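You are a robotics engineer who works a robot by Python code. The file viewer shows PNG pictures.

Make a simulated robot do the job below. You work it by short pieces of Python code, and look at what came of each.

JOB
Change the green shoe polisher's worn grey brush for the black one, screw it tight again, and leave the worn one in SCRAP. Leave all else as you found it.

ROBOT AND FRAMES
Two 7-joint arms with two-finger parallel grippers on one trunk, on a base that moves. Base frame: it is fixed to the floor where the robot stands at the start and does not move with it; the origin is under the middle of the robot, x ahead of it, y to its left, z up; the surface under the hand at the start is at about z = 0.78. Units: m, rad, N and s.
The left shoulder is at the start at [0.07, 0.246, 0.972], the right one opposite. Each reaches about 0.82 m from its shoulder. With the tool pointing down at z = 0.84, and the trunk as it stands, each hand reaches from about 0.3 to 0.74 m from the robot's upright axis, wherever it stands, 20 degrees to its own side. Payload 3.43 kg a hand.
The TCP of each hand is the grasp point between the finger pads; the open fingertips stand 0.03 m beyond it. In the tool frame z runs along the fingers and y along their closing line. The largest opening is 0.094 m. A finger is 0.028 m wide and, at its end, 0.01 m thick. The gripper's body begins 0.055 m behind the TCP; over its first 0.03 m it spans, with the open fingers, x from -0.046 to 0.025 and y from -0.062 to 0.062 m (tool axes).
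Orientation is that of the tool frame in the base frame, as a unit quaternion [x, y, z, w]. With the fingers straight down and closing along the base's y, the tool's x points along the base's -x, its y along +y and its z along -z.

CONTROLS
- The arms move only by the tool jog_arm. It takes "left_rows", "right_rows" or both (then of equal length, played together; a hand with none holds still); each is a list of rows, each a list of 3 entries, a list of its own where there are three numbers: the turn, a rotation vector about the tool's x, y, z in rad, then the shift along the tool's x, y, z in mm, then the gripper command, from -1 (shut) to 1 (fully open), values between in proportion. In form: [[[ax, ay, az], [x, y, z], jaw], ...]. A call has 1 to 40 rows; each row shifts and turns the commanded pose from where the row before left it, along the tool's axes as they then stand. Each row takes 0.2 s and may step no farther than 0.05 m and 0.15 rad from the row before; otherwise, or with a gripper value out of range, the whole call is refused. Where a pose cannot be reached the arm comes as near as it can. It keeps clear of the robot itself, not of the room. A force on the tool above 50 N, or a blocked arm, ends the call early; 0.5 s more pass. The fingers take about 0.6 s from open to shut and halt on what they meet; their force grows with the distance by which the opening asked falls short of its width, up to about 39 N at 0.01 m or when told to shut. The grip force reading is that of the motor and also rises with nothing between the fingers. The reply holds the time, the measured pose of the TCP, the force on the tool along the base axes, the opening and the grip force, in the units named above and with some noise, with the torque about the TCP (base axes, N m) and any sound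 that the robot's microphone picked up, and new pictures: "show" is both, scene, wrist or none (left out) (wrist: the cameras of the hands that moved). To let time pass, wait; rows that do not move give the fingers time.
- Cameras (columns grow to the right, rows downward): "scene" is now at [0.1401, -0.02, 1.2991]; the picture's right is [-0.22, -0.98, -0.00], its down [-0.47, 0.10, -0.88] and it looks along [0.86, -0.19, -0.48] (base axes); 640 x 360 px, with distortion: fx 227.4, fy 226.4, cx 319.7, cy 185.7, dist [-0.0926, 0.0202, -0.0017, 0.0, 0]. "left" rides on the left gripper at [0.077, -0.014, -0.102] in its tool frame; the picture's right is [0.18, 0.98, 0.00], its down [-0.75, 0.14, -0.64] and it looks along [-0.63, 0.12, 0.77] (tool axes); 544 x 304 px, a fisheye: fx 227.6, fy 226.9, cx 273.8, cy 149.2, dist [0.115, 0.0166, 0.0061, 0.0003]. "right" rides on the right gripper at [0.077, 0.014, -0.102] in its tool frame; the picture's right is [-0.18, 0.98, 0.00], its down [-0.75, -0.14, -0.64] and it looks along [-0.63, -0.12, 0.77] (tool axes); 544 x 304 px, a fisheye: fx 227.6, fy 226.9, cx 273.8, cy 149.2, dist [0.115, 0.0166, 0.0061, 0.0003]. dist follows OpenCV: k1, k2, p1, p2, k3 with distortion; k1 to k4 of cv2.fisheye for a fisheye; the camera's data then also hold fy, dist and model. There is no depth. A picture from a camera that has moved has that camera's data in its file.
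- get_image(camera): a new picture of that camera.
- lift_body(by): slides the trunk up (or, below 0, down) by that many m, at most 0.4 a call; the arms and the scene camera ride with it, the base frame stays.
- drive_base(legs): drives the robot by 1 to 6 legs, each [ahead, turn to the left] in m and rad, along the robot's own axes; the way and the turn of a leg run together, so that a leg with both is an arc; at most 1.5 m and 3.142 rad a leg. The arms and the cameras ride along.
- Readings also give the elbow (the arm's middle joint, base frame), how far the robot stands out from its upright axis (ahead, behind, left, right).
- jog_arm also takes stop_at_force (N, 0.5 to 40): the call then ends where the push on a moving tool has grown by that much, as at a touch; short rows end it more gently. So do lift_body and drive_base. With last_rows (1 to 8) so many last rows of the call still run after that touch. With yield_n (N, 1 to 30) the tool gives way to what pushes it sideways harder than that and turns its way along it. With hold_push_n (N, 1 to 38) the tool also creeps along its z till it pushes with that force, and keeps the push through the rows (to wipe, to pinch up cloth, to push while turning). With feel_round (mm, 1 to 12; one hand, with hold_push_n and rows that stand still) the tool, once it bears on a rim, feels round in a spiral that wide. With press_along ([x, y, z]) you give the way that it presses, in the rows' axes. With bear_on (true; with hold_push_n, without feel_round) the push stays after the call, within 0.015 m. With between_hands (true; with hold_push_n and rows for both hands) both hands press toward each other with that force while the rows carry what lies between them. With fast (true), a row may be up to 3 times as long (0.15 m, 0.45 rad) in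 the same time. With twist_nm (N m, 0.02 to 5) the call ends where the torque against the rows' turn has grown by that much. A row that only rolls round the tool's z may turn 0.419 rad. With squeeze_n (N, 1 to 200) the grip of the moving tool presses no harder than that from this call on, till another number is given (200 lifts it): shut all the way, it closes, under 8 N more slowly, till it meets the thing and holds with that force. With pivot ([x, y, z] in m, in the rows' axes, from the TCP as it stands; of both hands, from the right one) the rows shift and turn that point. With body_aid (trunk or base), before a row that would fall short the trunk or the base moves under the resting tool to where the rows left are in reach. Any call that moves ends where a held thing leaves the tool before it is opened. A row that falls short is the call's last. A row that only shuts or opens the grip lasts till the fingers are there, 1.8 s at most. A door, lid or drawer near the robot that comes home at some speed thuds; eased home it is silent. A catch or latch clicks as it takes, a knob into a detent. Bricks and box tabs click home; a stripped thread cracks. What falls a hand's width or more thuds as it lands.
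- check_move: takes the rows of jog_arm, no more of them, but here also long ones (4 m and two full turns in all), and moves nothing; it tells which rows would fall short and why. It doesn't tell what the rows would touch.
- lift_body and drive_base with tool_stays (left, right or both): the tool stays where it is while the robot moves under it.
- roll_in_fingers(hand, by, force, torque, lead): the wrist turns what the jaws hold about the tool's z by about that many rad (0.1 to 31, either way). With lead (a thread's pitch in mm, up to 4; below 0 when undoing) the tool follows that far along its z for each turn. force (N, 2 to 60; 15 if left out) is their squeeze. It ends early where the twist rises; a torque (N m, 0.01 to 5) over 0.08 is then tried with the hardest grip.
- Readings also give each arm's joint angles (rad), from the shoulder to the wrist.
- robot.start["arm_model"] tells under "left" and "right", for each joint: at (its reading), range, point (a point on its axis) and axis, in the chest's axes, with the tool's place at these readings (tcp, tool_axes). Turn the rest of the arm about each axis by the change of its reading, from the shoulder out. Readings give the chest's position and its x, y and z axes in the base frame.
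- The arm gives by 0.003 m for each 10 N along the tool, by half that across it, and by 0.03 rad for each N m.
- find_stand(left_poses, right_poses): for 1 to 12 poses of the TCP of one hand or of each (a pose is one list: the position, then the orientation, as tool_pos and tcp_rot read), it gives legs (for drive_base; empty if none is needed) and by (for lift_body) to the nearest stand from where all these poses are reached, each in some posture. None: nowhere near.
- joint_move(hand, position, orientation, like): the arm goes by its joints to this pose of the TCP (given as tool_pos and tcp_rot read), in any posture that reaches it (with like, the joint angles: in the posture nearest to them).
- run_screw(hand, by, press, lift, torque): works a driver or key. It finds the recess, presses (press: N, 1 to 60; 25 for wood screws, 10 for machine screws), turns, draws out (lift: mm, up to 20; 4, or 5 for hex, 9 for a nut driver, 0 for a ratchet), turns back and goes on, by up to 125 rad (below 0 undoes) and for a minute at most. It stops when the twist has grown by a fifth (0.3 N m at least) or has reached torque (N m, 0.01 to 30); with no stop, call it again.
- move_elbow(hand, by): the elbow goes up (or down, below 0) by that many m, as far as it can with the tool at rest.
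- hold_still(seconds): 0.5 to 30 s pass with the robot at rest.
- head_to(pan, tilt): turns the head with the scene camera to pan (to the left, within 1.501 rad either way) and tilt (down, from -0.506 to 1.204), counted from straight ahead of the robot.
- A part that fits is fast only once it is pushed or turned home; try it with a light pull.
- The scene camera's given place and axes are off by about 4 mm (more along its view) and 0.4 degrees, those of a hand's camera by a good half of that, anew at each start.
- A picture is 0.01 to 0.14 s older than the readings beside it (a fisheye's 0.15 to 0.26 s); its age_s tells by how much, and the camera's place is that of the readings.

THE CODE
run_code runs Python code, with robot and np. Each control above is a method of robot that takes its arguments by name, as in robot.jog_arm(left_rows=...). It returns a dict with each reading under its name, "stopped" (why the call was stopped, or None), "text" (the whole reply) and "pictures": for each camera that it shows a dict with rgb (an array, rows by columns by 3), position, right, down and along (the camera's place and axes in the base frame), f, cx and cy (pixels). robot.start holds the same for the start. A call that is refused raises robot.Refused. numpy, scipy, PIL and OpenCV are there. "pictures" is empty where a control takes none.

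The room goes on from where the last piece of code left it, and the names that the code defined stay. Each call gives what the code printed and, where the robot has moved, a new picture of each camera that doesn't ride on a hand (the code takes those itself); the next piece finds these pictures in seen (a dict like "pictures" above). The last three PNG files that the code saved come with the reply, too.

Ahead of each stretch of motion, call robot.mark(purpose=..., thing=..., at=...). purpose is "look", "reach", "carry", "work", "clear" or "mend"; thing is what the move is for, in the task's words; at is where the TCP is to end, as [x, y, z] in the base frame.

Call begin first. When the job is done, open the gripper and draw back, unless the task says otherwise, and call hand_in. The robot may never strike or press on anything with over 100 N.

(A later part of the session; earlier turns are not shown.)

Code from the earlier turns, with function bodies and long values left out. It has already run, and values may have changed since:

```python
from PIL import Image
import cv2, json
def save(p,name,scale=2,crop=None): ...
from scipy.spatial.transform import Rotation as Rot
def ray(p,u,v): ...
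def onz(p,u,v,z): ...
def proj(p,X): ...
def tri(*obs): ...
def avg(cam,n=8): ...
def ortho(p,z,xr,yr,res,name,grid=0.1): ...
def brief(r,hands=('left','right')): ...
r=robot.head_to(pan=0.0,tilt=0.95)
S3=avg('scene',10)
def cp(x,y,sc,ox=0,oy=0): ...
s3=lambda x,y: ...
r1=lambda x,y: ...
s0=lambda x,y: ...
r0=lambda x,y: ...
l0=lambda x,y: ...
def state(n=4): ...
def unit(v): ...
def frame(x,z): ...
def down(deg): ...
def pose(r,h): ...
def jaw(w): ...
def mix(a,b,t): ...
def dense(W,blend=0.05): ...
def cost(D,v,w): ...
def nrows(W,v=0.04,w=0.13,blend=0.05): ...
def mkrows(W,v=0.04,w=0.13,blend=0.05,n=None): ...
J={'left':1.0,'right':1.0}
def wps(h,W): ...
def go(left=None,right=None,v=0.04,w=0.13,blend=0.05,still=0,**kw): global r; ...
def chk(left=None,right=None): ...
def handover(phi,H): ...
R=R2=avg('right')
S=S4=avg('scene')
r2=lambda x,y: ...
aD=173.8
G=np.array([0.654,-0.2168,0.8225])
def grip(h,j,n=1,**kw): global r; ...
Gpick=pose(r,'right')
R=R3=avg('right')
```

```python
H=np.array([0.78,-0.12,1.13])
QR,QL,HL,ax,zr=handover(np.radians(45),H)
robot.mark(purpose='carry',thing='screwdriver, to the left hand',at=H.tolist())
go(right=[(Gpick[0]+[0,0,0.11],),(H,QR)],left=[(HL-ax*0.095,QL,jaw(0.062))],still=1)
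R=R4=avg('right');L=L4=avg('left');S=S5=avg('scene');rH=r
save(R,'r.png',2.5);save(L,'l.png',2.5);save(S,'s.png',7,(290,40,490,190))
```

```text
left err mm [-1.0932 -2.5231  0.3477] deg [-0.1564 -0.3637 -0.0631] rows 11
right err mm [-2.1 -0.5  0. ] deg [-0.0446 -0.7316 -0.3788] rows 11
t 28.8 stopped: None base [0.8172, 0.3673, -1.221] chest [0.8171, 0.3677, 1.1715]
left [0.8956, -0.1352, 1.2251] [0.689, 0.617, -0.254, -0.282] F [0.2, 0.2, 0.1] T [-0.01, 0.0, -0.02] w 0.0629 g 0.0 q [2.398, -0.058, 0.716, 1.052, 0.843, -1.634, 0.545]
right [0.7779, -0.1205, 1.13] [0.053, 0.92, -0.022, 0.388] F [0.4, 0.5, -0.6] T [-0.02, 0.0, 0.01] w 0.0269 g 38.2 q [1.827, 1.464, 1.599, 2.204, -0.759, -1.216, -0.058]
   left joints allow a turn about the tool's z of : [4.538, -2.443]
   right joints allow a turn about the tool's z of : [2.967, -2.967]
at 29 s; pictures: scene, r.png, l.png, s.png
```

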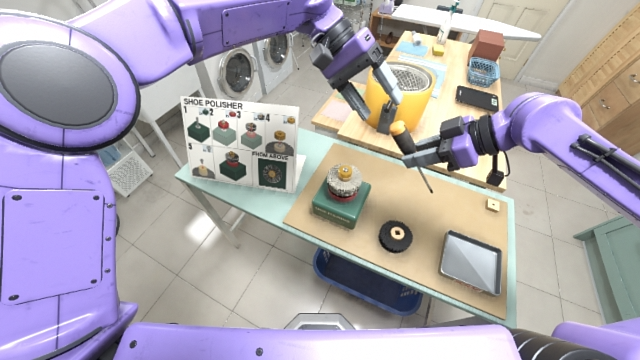

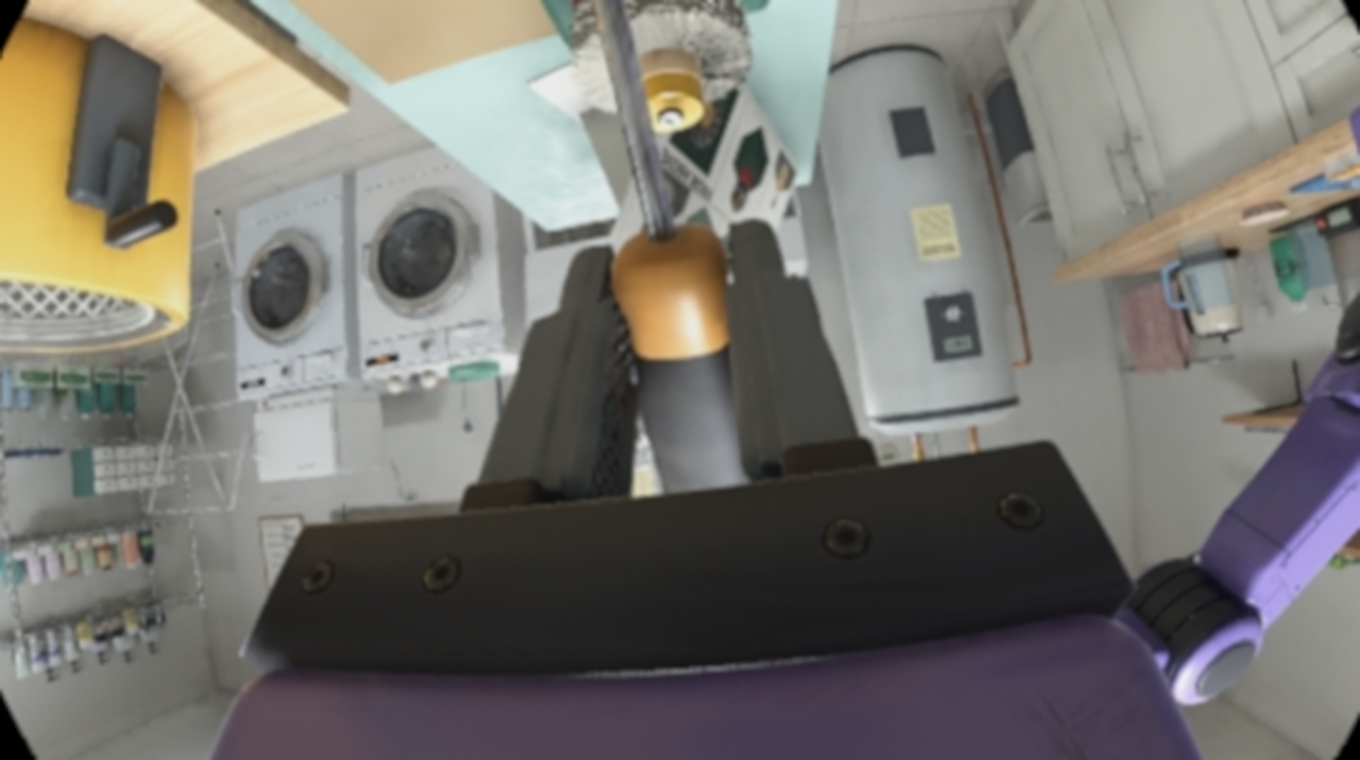

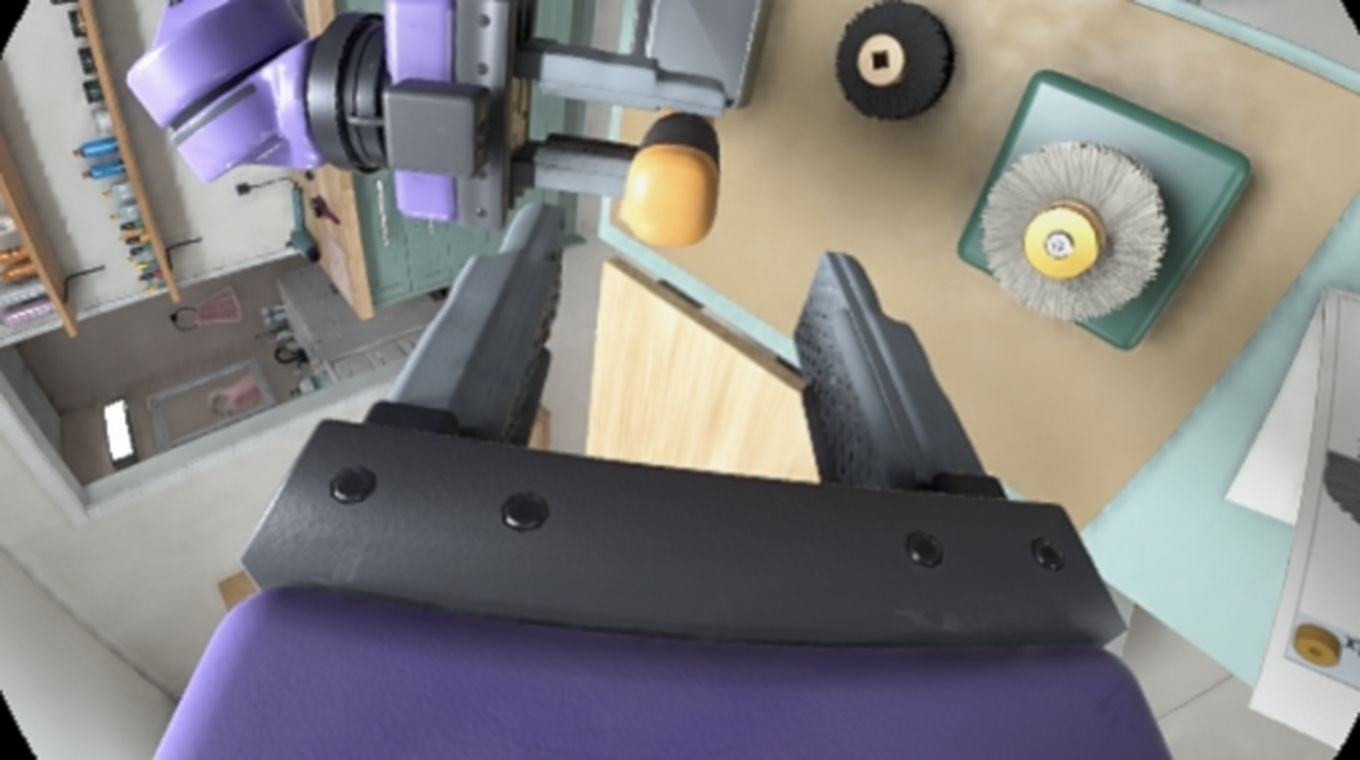

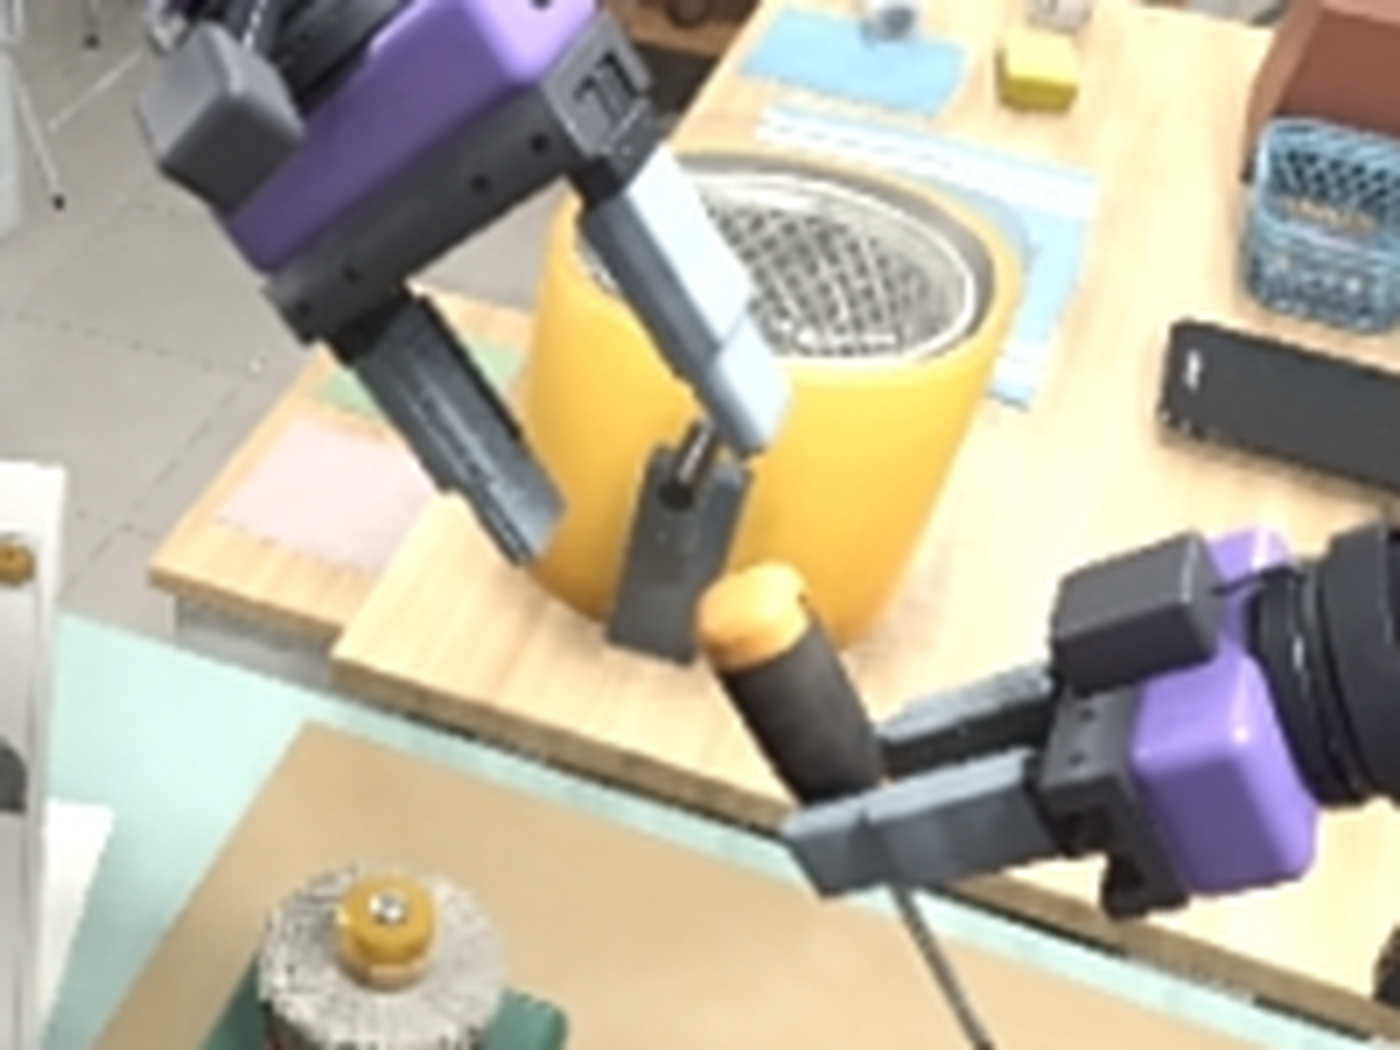

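```python
def view(p,crop,sc,pts=(),lines=(),name=None,ticks=True):
    im=Image.fromarray(p['rgb']).crop(crop);im=np.array(im.resize((im.width*sc,im.height*sc),Image.BICUBIC))
    f=lambda uv:((np.array(uv)-crop[:2]+0.5)*sc-0.5)
    for X in pts:
        c=f(proj(p,X)[0]);cv2.drawMarker(im,tuple(int(round(a)) for a in c),(255,0,0),cv2.MARKER_CROSS,10,1)
    for Ln in lines:
        cv2.polylines(im,[np.round(f(proj(p,Ln))*8).astype(np.int32)],False,(255,0,255),1,cv2.LINE_AA,3)
    if ticks:
        st=5 if sc>=8 else 10 if sc>=4 else 50
        for u in range(crop[0],crop[2]):
            if u%st==0:
                x=int(f((u,0))[0]);cv2.line(im,(x,0),(x,6),(255,0,0),1);cv2.putText(im,str(u),(x-10,17),0,0.35,(255,0,0),1)
        for v in range(crop[1],crop[3]):
            if v%st==0:
                y=int(f((0,v))[1]);cv2.line(im,(0,y),(6,y),(255,0,0),1);cv2.putText(im,str(v),(8,y+4),0,0.35,(255,0,0),1)
    if name: Image.fromarray(im).save(name)
    return im
pR,qR=pose(r,'right');pL,qL=pose(r,'left')
axis=pR+qR.apply([[x,0,0.016] for x in np.linspace(-0.085,0.122,20)])
fing=[pR+qR.apply([[0.014,s*0.0135,-0.05],[0.014,s*0.0135,0.03],[-0.014,s*0.0135,0.03],[-0.014,s*0.0135,-0.05]]) for s in(1,-1)]
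fingL=[pL+qL.apply([[0.014,s*0.0315,-0.02],[0.014,s*0.0315,0.03],[-0.014,s*0.0315,0.03],[-0.014,s*0.0315,-0.02]]) for s in(1,-1)]
view(S5,(350,85,460,205),9,lines=[axis]+fing+fingL,name='s.png')
view(L4,(190,0,370,150),7,lines=[axis]+fing+fingL,name='l.png')
view(R4,(200,0,340,160),7,lines=[axis]+fing,name='r.png');
```

```text
at 29 s; pictures: s.png, l.png, r.png
```

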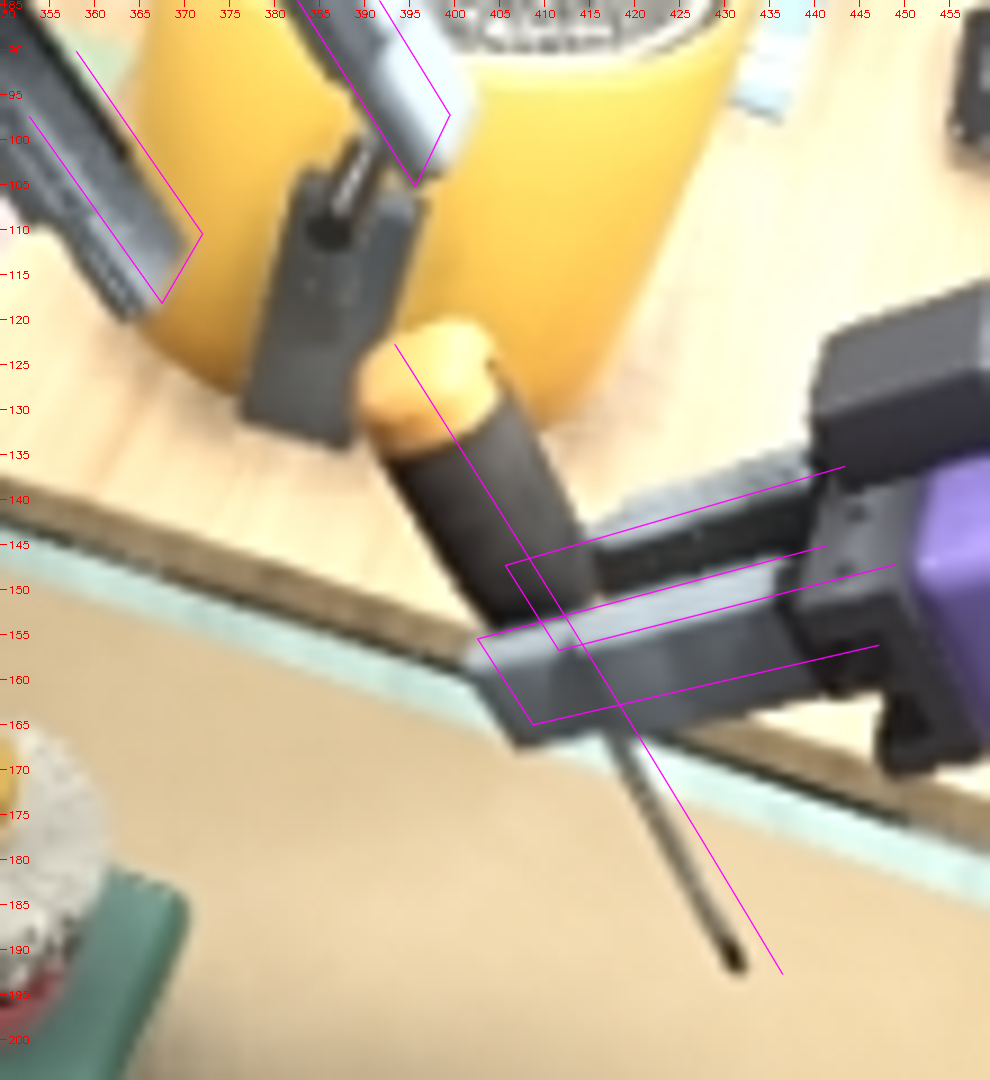

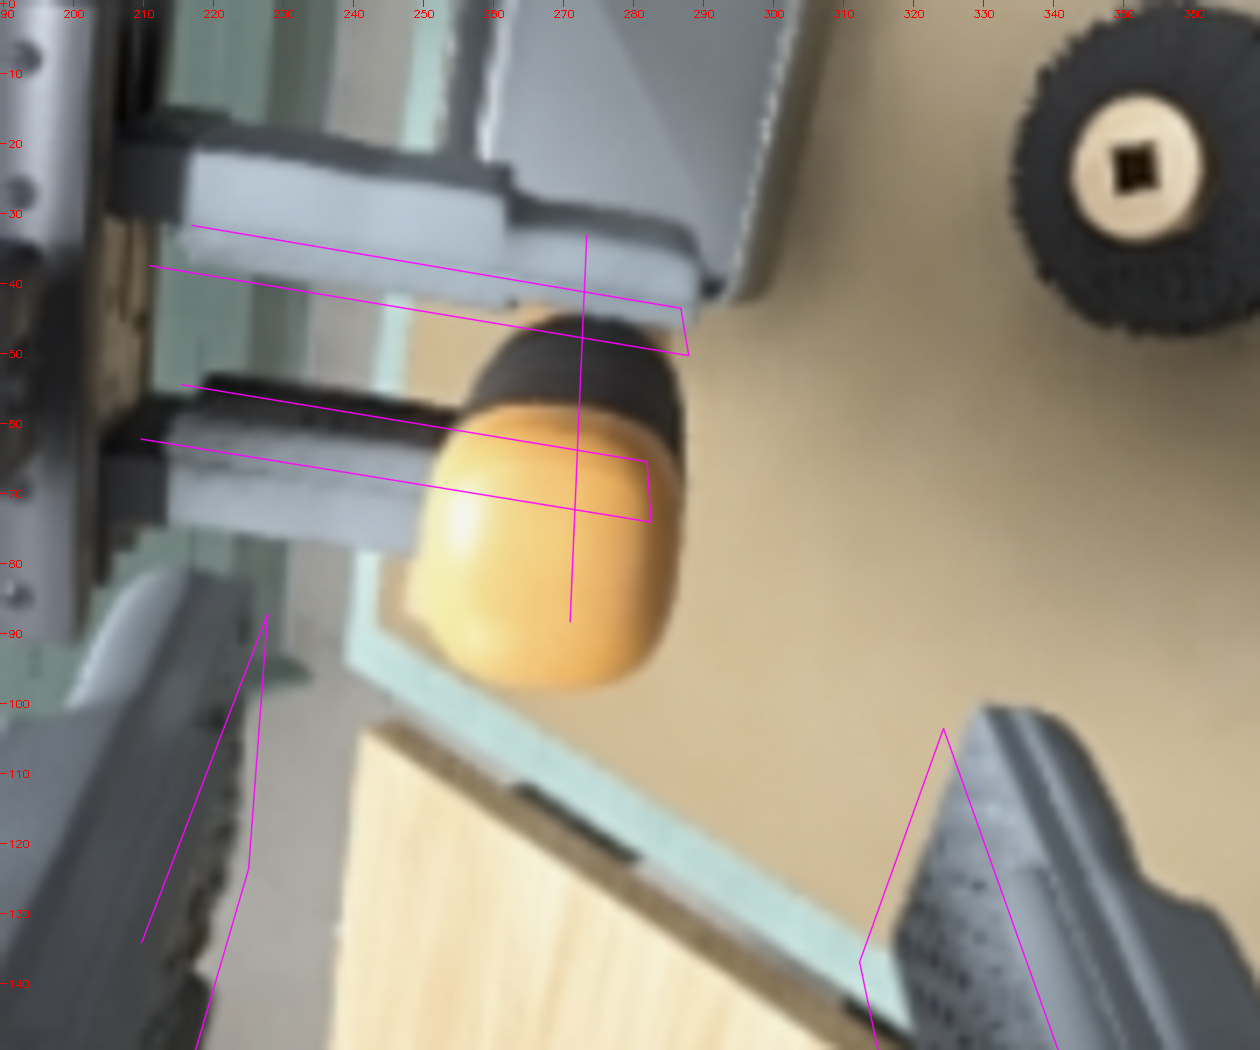

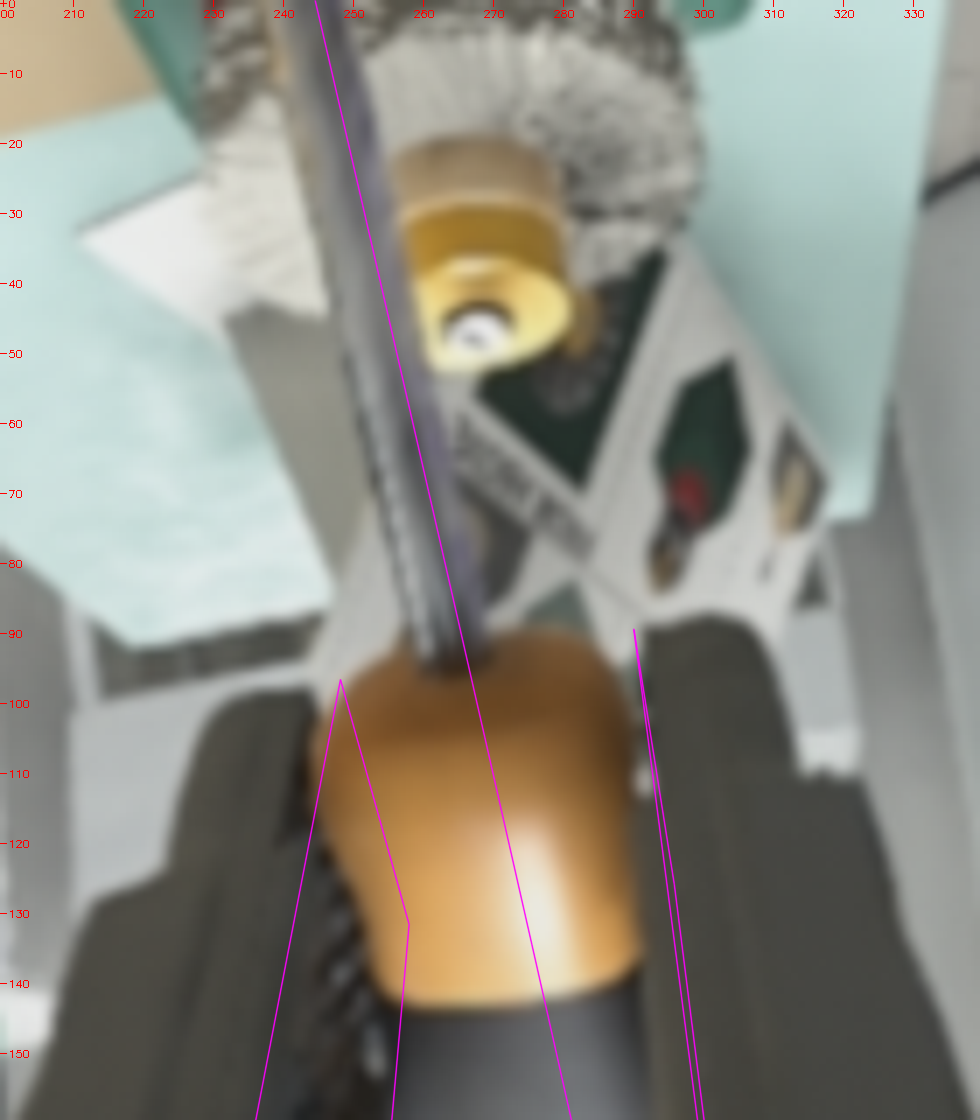

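```python
def onplane(p,u,v,o,n):
    dd=ray(p,u,v);return p['position']+dd*((o-p['position'])@n)/(dd@n)
ny=qR.apply([0,1,0])
for n_,p,u,v in [('tip',S5,431.7,192.6),('shaft',S5,418.1,166.5),('end',S5,395.7,122.3),('mid',S5,409.5,151),('endL',L4,267.5,84),('hL',L4,269,72),('h2L',L4,271.5,55)]:
    print(n_,qR.inv().apply(onplane(p,u,v,pR,ny)-pR)*1000)
X,e=tri((S5,395.7,122.3),(L4,267.5,84));print(qR.inv().apply(X-pR)*1000,e)
nz=qR.apply([0,0,1])
for u,v,z in[(264,92,0.018),(242.7,0,0.021),(267.3,107,0.017),(267,94,0.03)]:
    print(qR.inv().apply(onplane(R4,u,v,pR+nz*z,nz)-pR)*1000)
print('screw',tri((L4,)+cp(1058,244,2.5),(R4,267.4,47.8)),tri((L4,)+cp(1058,244,2.5),(R4,267.4,47.8),(S3,)+cp(515,295,20,320,155)))
print('brush',tri((L4,351.7,23.5),r2(1085,397),(R3,)+cp(1183,506,2.5)))
view(L4,(385,55,470,135),12,name='l.png');
```

```text
tip [119.4293   0.      26.3632]
shaft [33.9516  0.     21.0997]
end [-84.1042   0.      11.3398]
mid [-11.2091   0.      19.0585]
endL [-77.7186   0.      12.9948]
hL [-50.2959   0.      13.5423]
h2L [ 3.4782  0.     15.0001]
[-84.4976   2.1476  11.6189] [array([-0.5,  0.5]), array([-1.5,  0.7])]
[20.6945 -1.2788 18.    ]
[70.4853 -1.5414 21.    ]
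[11.2303 -1.2589 17.    ]
[13.4761 -1.3121 30.    ]
screw (array([ 0.9337, -0.1455,  0.9822]), [array([-0.8,  1.6]), array([ 1.5, -0.7])]) (array([ 0.9332, -0.1457,  0.983 ]), [array([-1.4,  1.7]), array([ 1.4, -0.3]), array([-0.2,  0.3])])
brush (array([ 0.7387, -0.0845,  0.8405]), [array([-0.2, -0. ]), array([1.3, 1.3]), array([-1.8, -1.5])])
at 29 s; pictures: l.png
```

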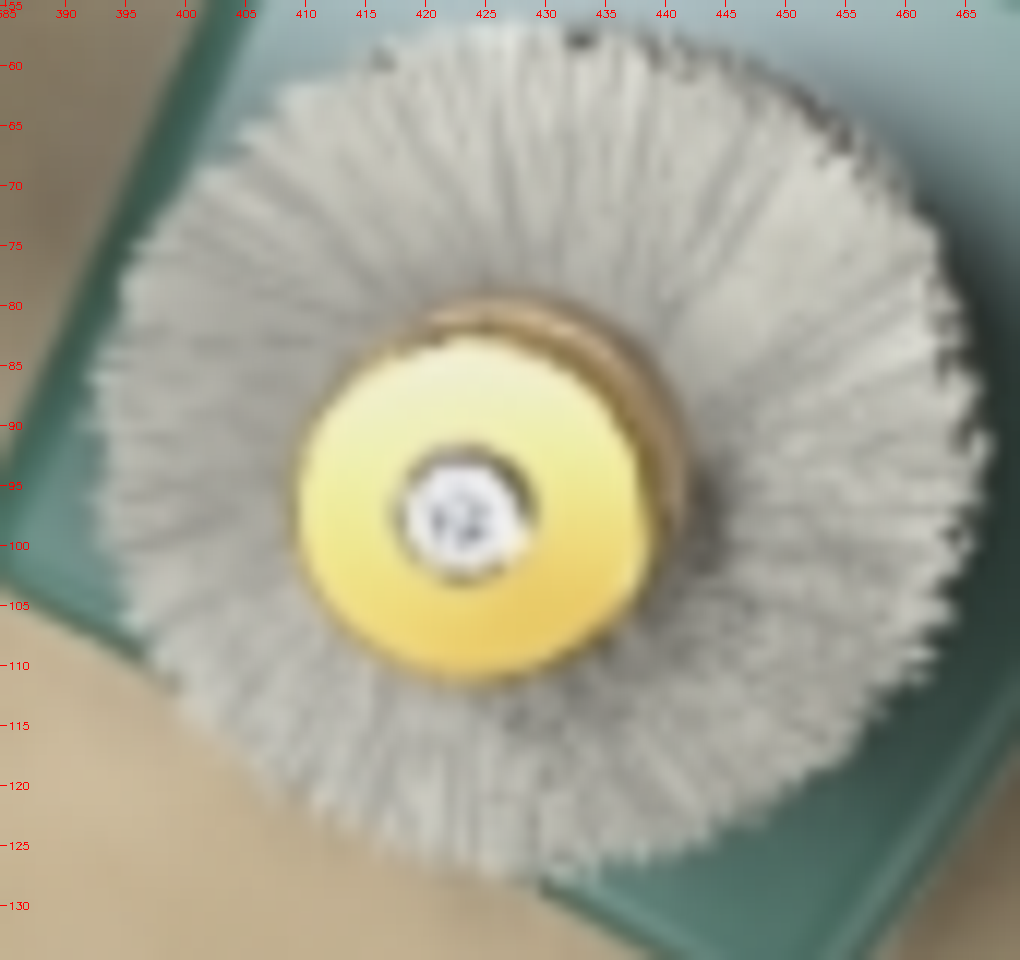

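```python
axw=qR.apply(unit([1,0,0.072]));xl=ny*np.sign(ny[1])
QL2=frame(xl,axw);HL2=pR+qR.apply([-0.052,0,0.017-0.052*0.072])
robot.mark(purpose='reach',thing='screwdriver handle',at=HL2.tolist())
go(left=[(HL2-axw*0.05,QL2),(HL2,None,jaw(0.052))],v=0.02,still=1)
pL,qL=pose(r,'left');pR,qR=pose(r,'right')
print('left in right',qR.inv().apply(pL-pR)*1000,(qR.inv()*qL).as_matrix())
L=L5=avg('left');S=avg('scene')
axis=pL+qL.apply([[0,0,z] for z in np.linspace(-0.032,0.172,20)])
view(L,(170,0,390,220),5,lines=[axis],name='l.png');view(S,(350,85,460,205),9,lines=[axis],name='s.png');
```

```text
left err mm [0.7144 0.9638 0.5166] deg [0.2146 0.458  0.1081] rows 7
t 30.7 stopped: None base [0.8172, 0.3673, -1.221] chest [0.8171, 0.3677, 1.1715]
left [0.8241, -0.1248, 1.1585] [0.699, 0.625, -0.23, -0.26] F [-0.6, 0.5, -0.5] T [0.03, 0.0, 0.02] w 0.0512 g 0.0 q [2.396, -0.206, 0.719, 1.147, 0.784, -1.393, 0.452]
   left joints allow a turn about the tool's z of : [4.538, -0.524]
left in right [-52.9827   1.0235  12.9443] [[-0.0027 -0.0679  0.9977]
 [ 1.      0.0025  0.0029]
 [-0.0027  0.9977  0.0679]]
at 31 s; pictures: scene, l.png, s.png
```

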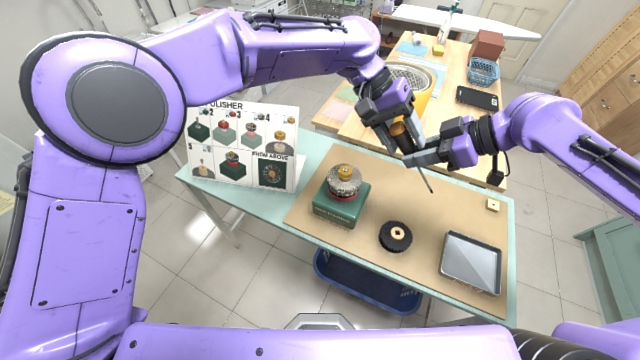

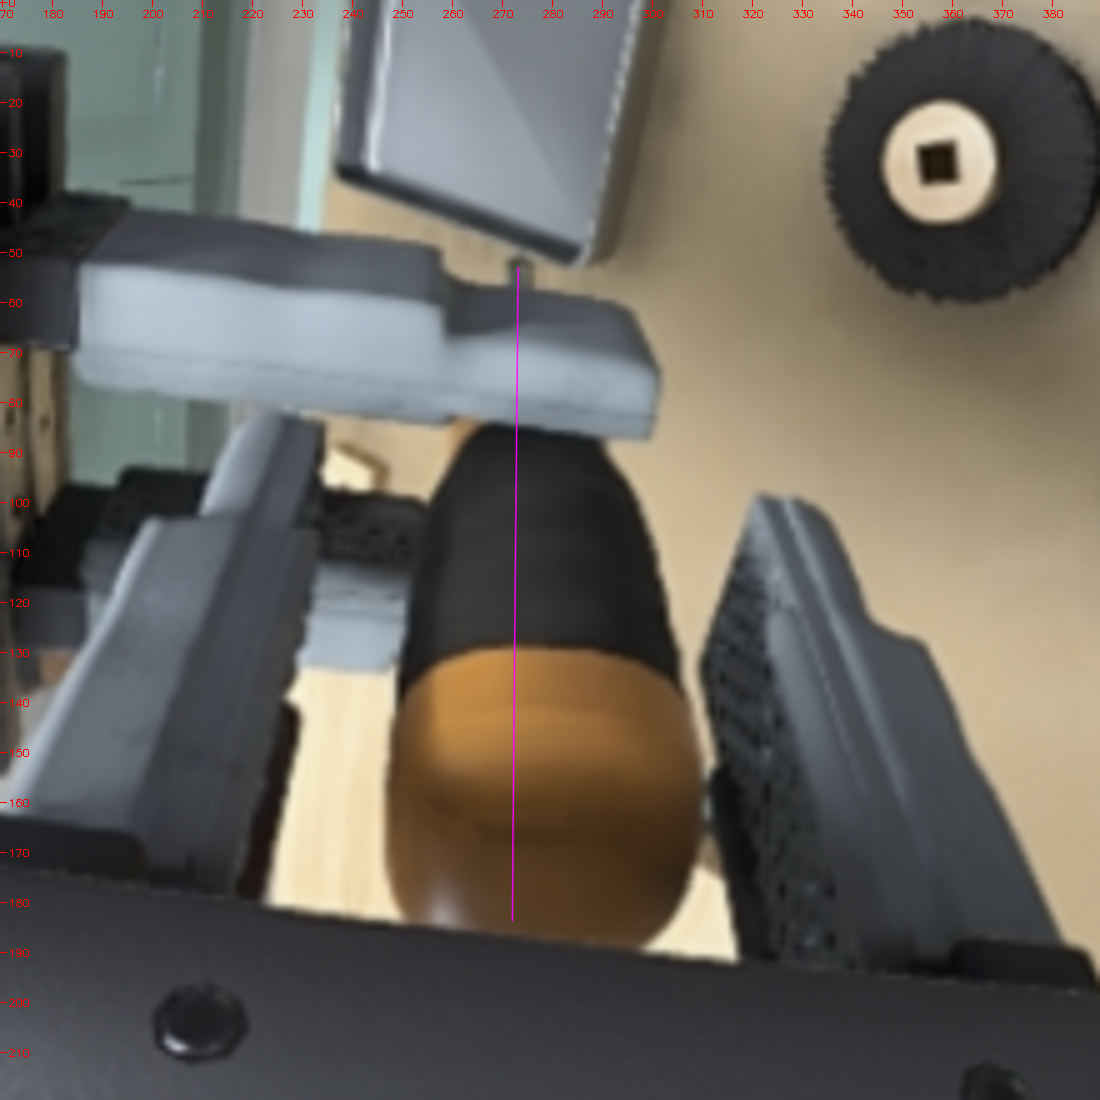

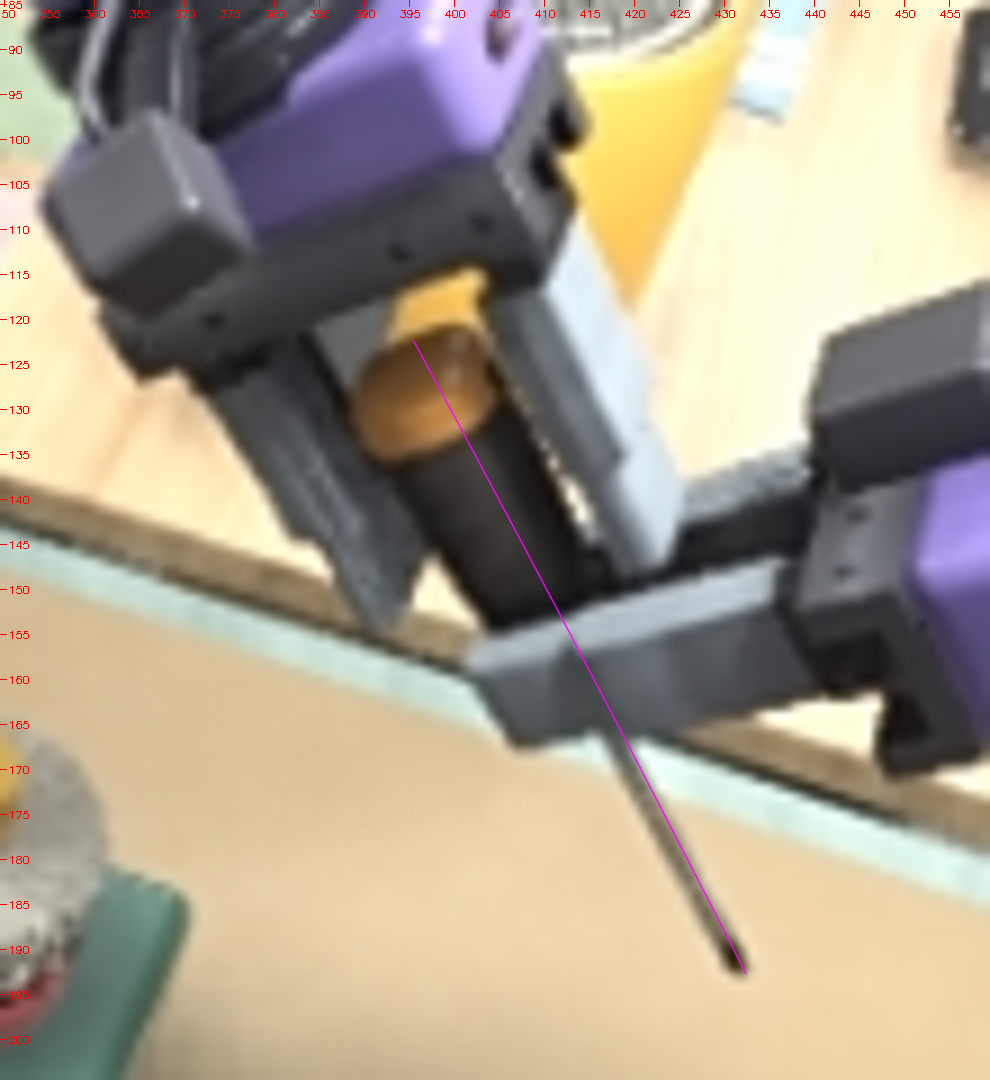

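```python
grip('left',-1,2)
HO_L,HO_R=pose(r,'left'),pose(r,'right')
robot.mark(purpose='clear',thing='screwdriver (right hand)',at=r['right_tool_pos'])
grip('right',jaw(0.07),1)
brief(r)
L=L6=avg('left');S=S6=avg('scene');R=R6=avg('right')
pL,qL=pose(r,'left');r6=r
axis=pL+qL.apply([[0,0,z] for z in np.linspace(-0.032,0.172,20)])
view(L,(170,0,390,220),5,lines=[axis],name='l.png');view(S,(350,85,460,205),9,lines=[axis],name='s.png');view(R,(170,0,390,220),5,lines=[axis],name='r.png');
```

```text
t 31.6 stopped: None base [0.8172, 0.3673, -1.221] chest [0.8171, 0.3678, 1.1715]
left [0.8243, -0.1252, 1.1589] [0.698, 0.627, -0.229, -0.259] F [0.8, 0.0, -0.3] T [0.17, 0.06, 0.05] w 0.0301 g 39.1 q [2.398, -0.208, 0.717, 1.143, 0.784, -1.395, 0.459]
   left_mean force : [0.57, -0.47, 0.07]
   right_mean force : [-1.33, 0.33, -1.1]
   left joints allow a turn about the tool's z of : [4.538, -0.524]
t 32.4 stopped: None base [0.8172, 0.3673, -1.221] chest [0.817, 0.3677, 1.1715]
right [0.7776, -0.1209, 1.1297] [0.052, 0.92, -0.025, 0.387] F [0.8, 1.4, -0.7] T [0.0, -0.01, -0.03] w 0.0706 g 0.0 q [1.827, 1.468, 1.599, 2.208, -0.764, -1.211, -0.059]
   left_mean force : [0.62, 0.21, 0.11]
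   right_mean force : [-0.42, 0.4, -0.39]
   right joints allow a turn about the tool's z of : [2.967, -2.967]
t 32.4 stopped: None base [0.8172, 0.3673, -1.221] chest [0.817, 0.3677, 1.1715]
left [0.8238, -0.1252, 1.1584] [0.699, 0.626, -0.231, -0.257] F [0.4, -0.3, -0.7] T [-0.01, -0.03, 0.01] w 0.0301 g 38.4 q [2.4, -0.209, 0.717, 1.147, 0.78, -1.388, 0.452]
right [0.7776, -0.1209, 1.1297] [0.052, 0.92, -0.025, 0.387] F [0.8, 1.4, -0.7] T [0.0, -0.01, -0.03] w 0.0706 g 0.0 q [1.827, 1.468, 1.599, 2.208, -0.764, -1.211, -0.059]
   left_mean force : [0.62, 0.21, 0.11]
   right_mean force : [-0.42, 0.4, -0.39]
   right joints allow a turn about the tool's z of : [2.967, -2.967]
at 32 s; pictures: scene, l.png, s.png, r.png
```

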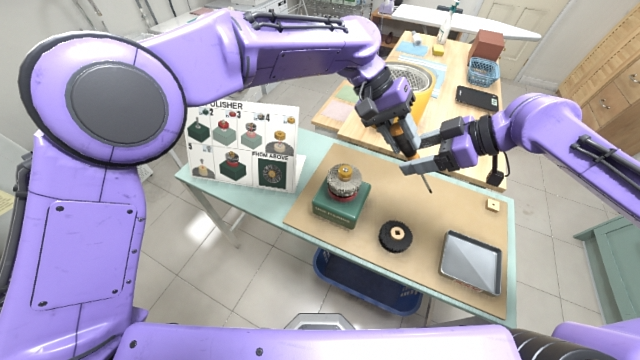

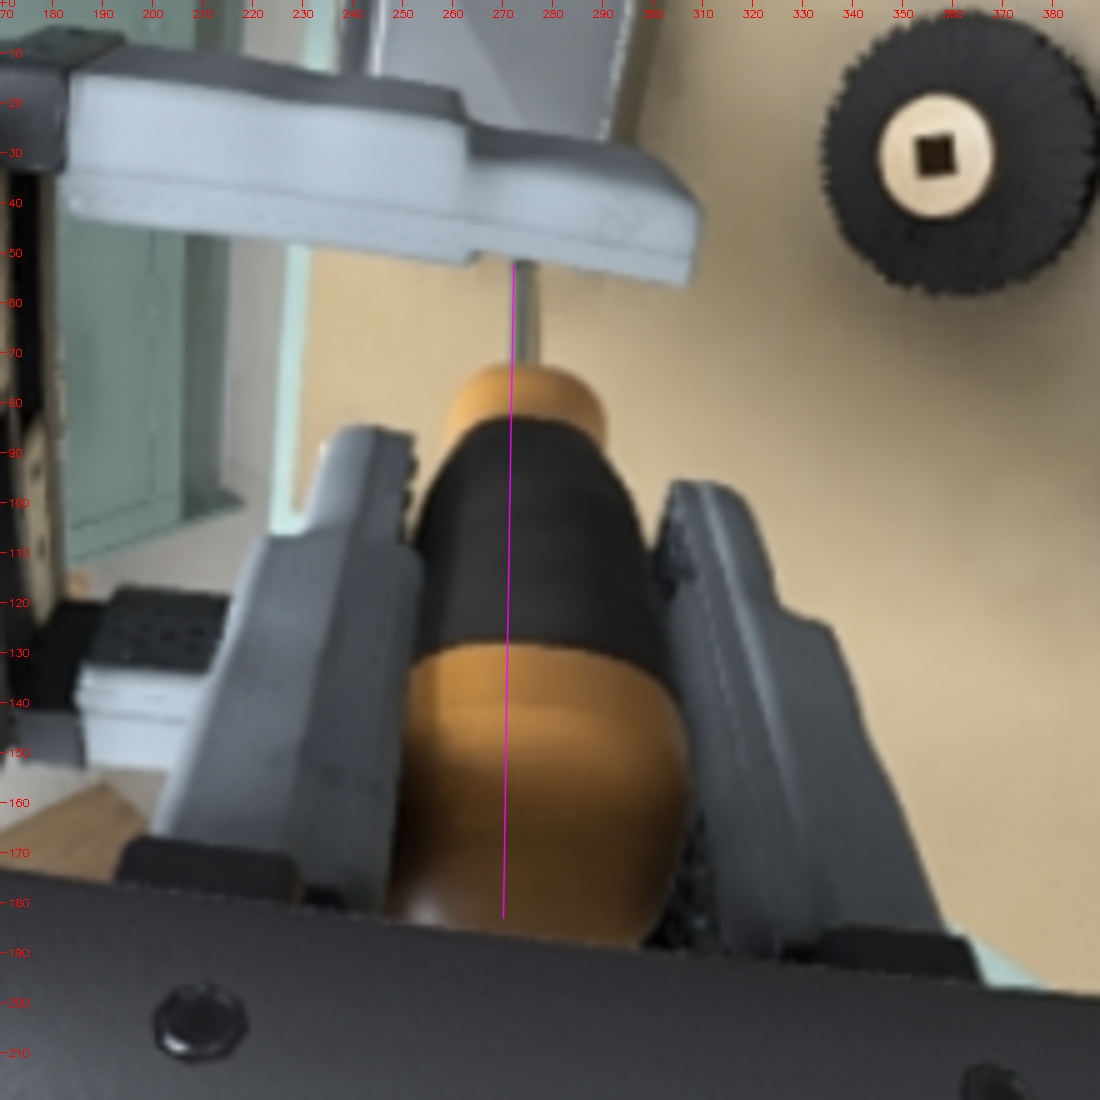

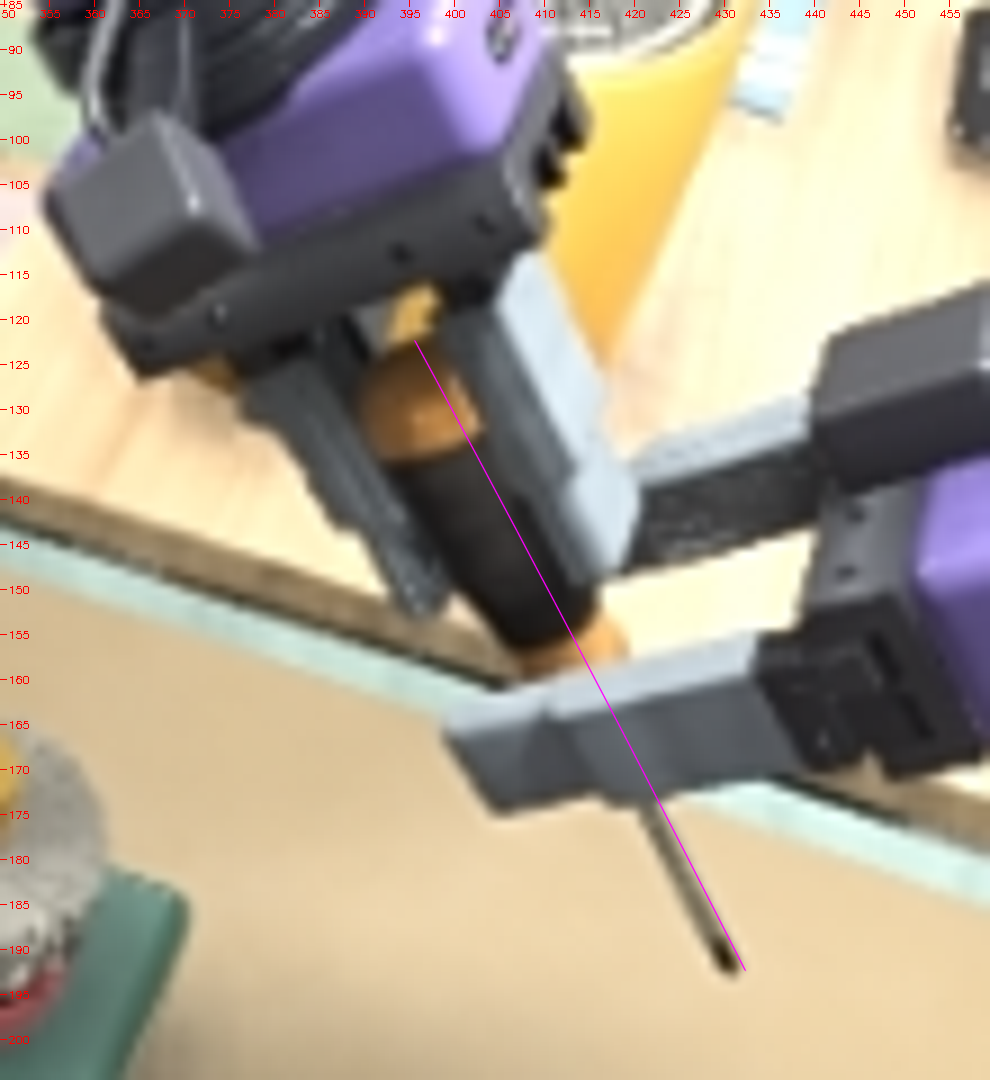

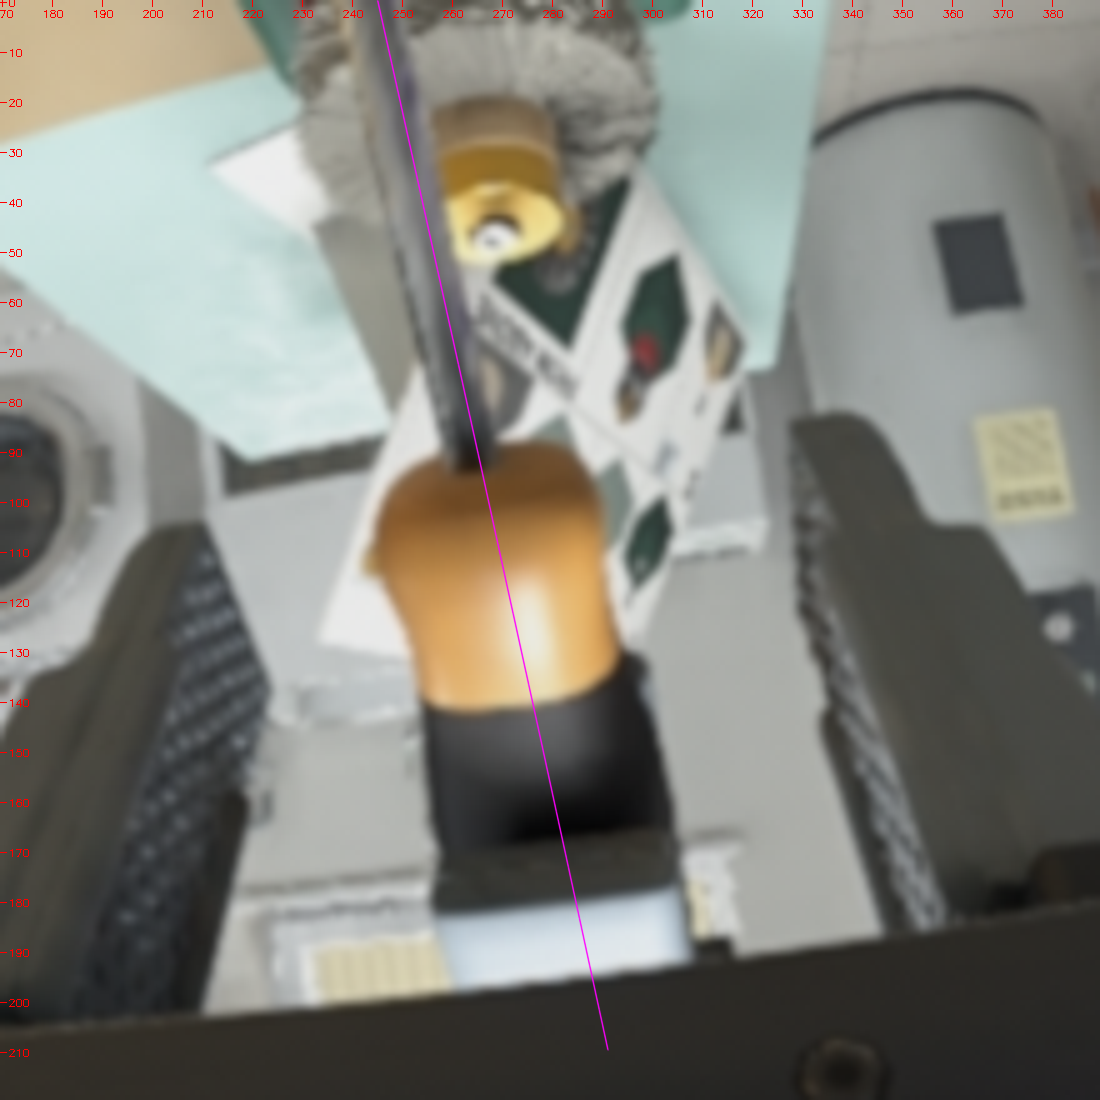

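```python
P=np.array([0.9335,-0.146,0.984])
T=P+[0,0,0.172+0.012]
robot.mark(purpose='carry',thing='screwdriver, to the screw',at=T.tolist())
go(left=[(T+[-0.02,0.004,0.02],Rot.from_rotvec([0,0.13,0])*down(84)),(T,down(84))],v=0.025,w=0.11,blend=0.03,still=1,show='both')
print(r['pictures'].keys())
for h in('left','right'):
    ps=[robot.get_image(camera=h)['pictures'][h] for i in range(6)]
    print(h,np.std([p['position'] for p in ps],0)*1000,np.std([p['along'] for p in ps],0)*1000)
L=L7=avg('left');S=S7=avg('scene');R=R7=avg('right');r7=r
pL,qL=pose(r,'left')
axis=pL+qL.apply([[0,0,z] for z in np.linspace(-0.032,0.172,20)])
view(L,(235,15,315,95),12,name='l.png');view(S,(310,90,390,200),9,lines=[axis],name='s.png');view(R,(230,15,310,95),12,name='r.png');
```

```text
left err mm [ 0.7 -0.7 -1. ] deg [ 0.3152 -0.1788 -0.3237] rows 9
t 34.9 stopped: None base [0.8172, 0.3673, -1.221] chest [0.8181, 0.3679, 1.1718]
left [0.9342, -0.1467, 1.167] [0.745, 0.667, 0.003, -0.001] F [1.1, -0.3, 0.6] T [-0.01, 0.03, 0.01] w 0.0301 g 38.2 q [2.407, -0.262, 0.735, 0.951, 0.243, -1.787, 0.841]
   left joints allow a turn about the tool's z of : [4.887, 0.0]
dict_keys(['scene', 'left'])
left [0. 0. 0.] [0. 0. 0.]
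right [0. 0. 0.] [0. 0. 0.]
at 35 s; pictures: scene, l.png, s.png, r.png
```

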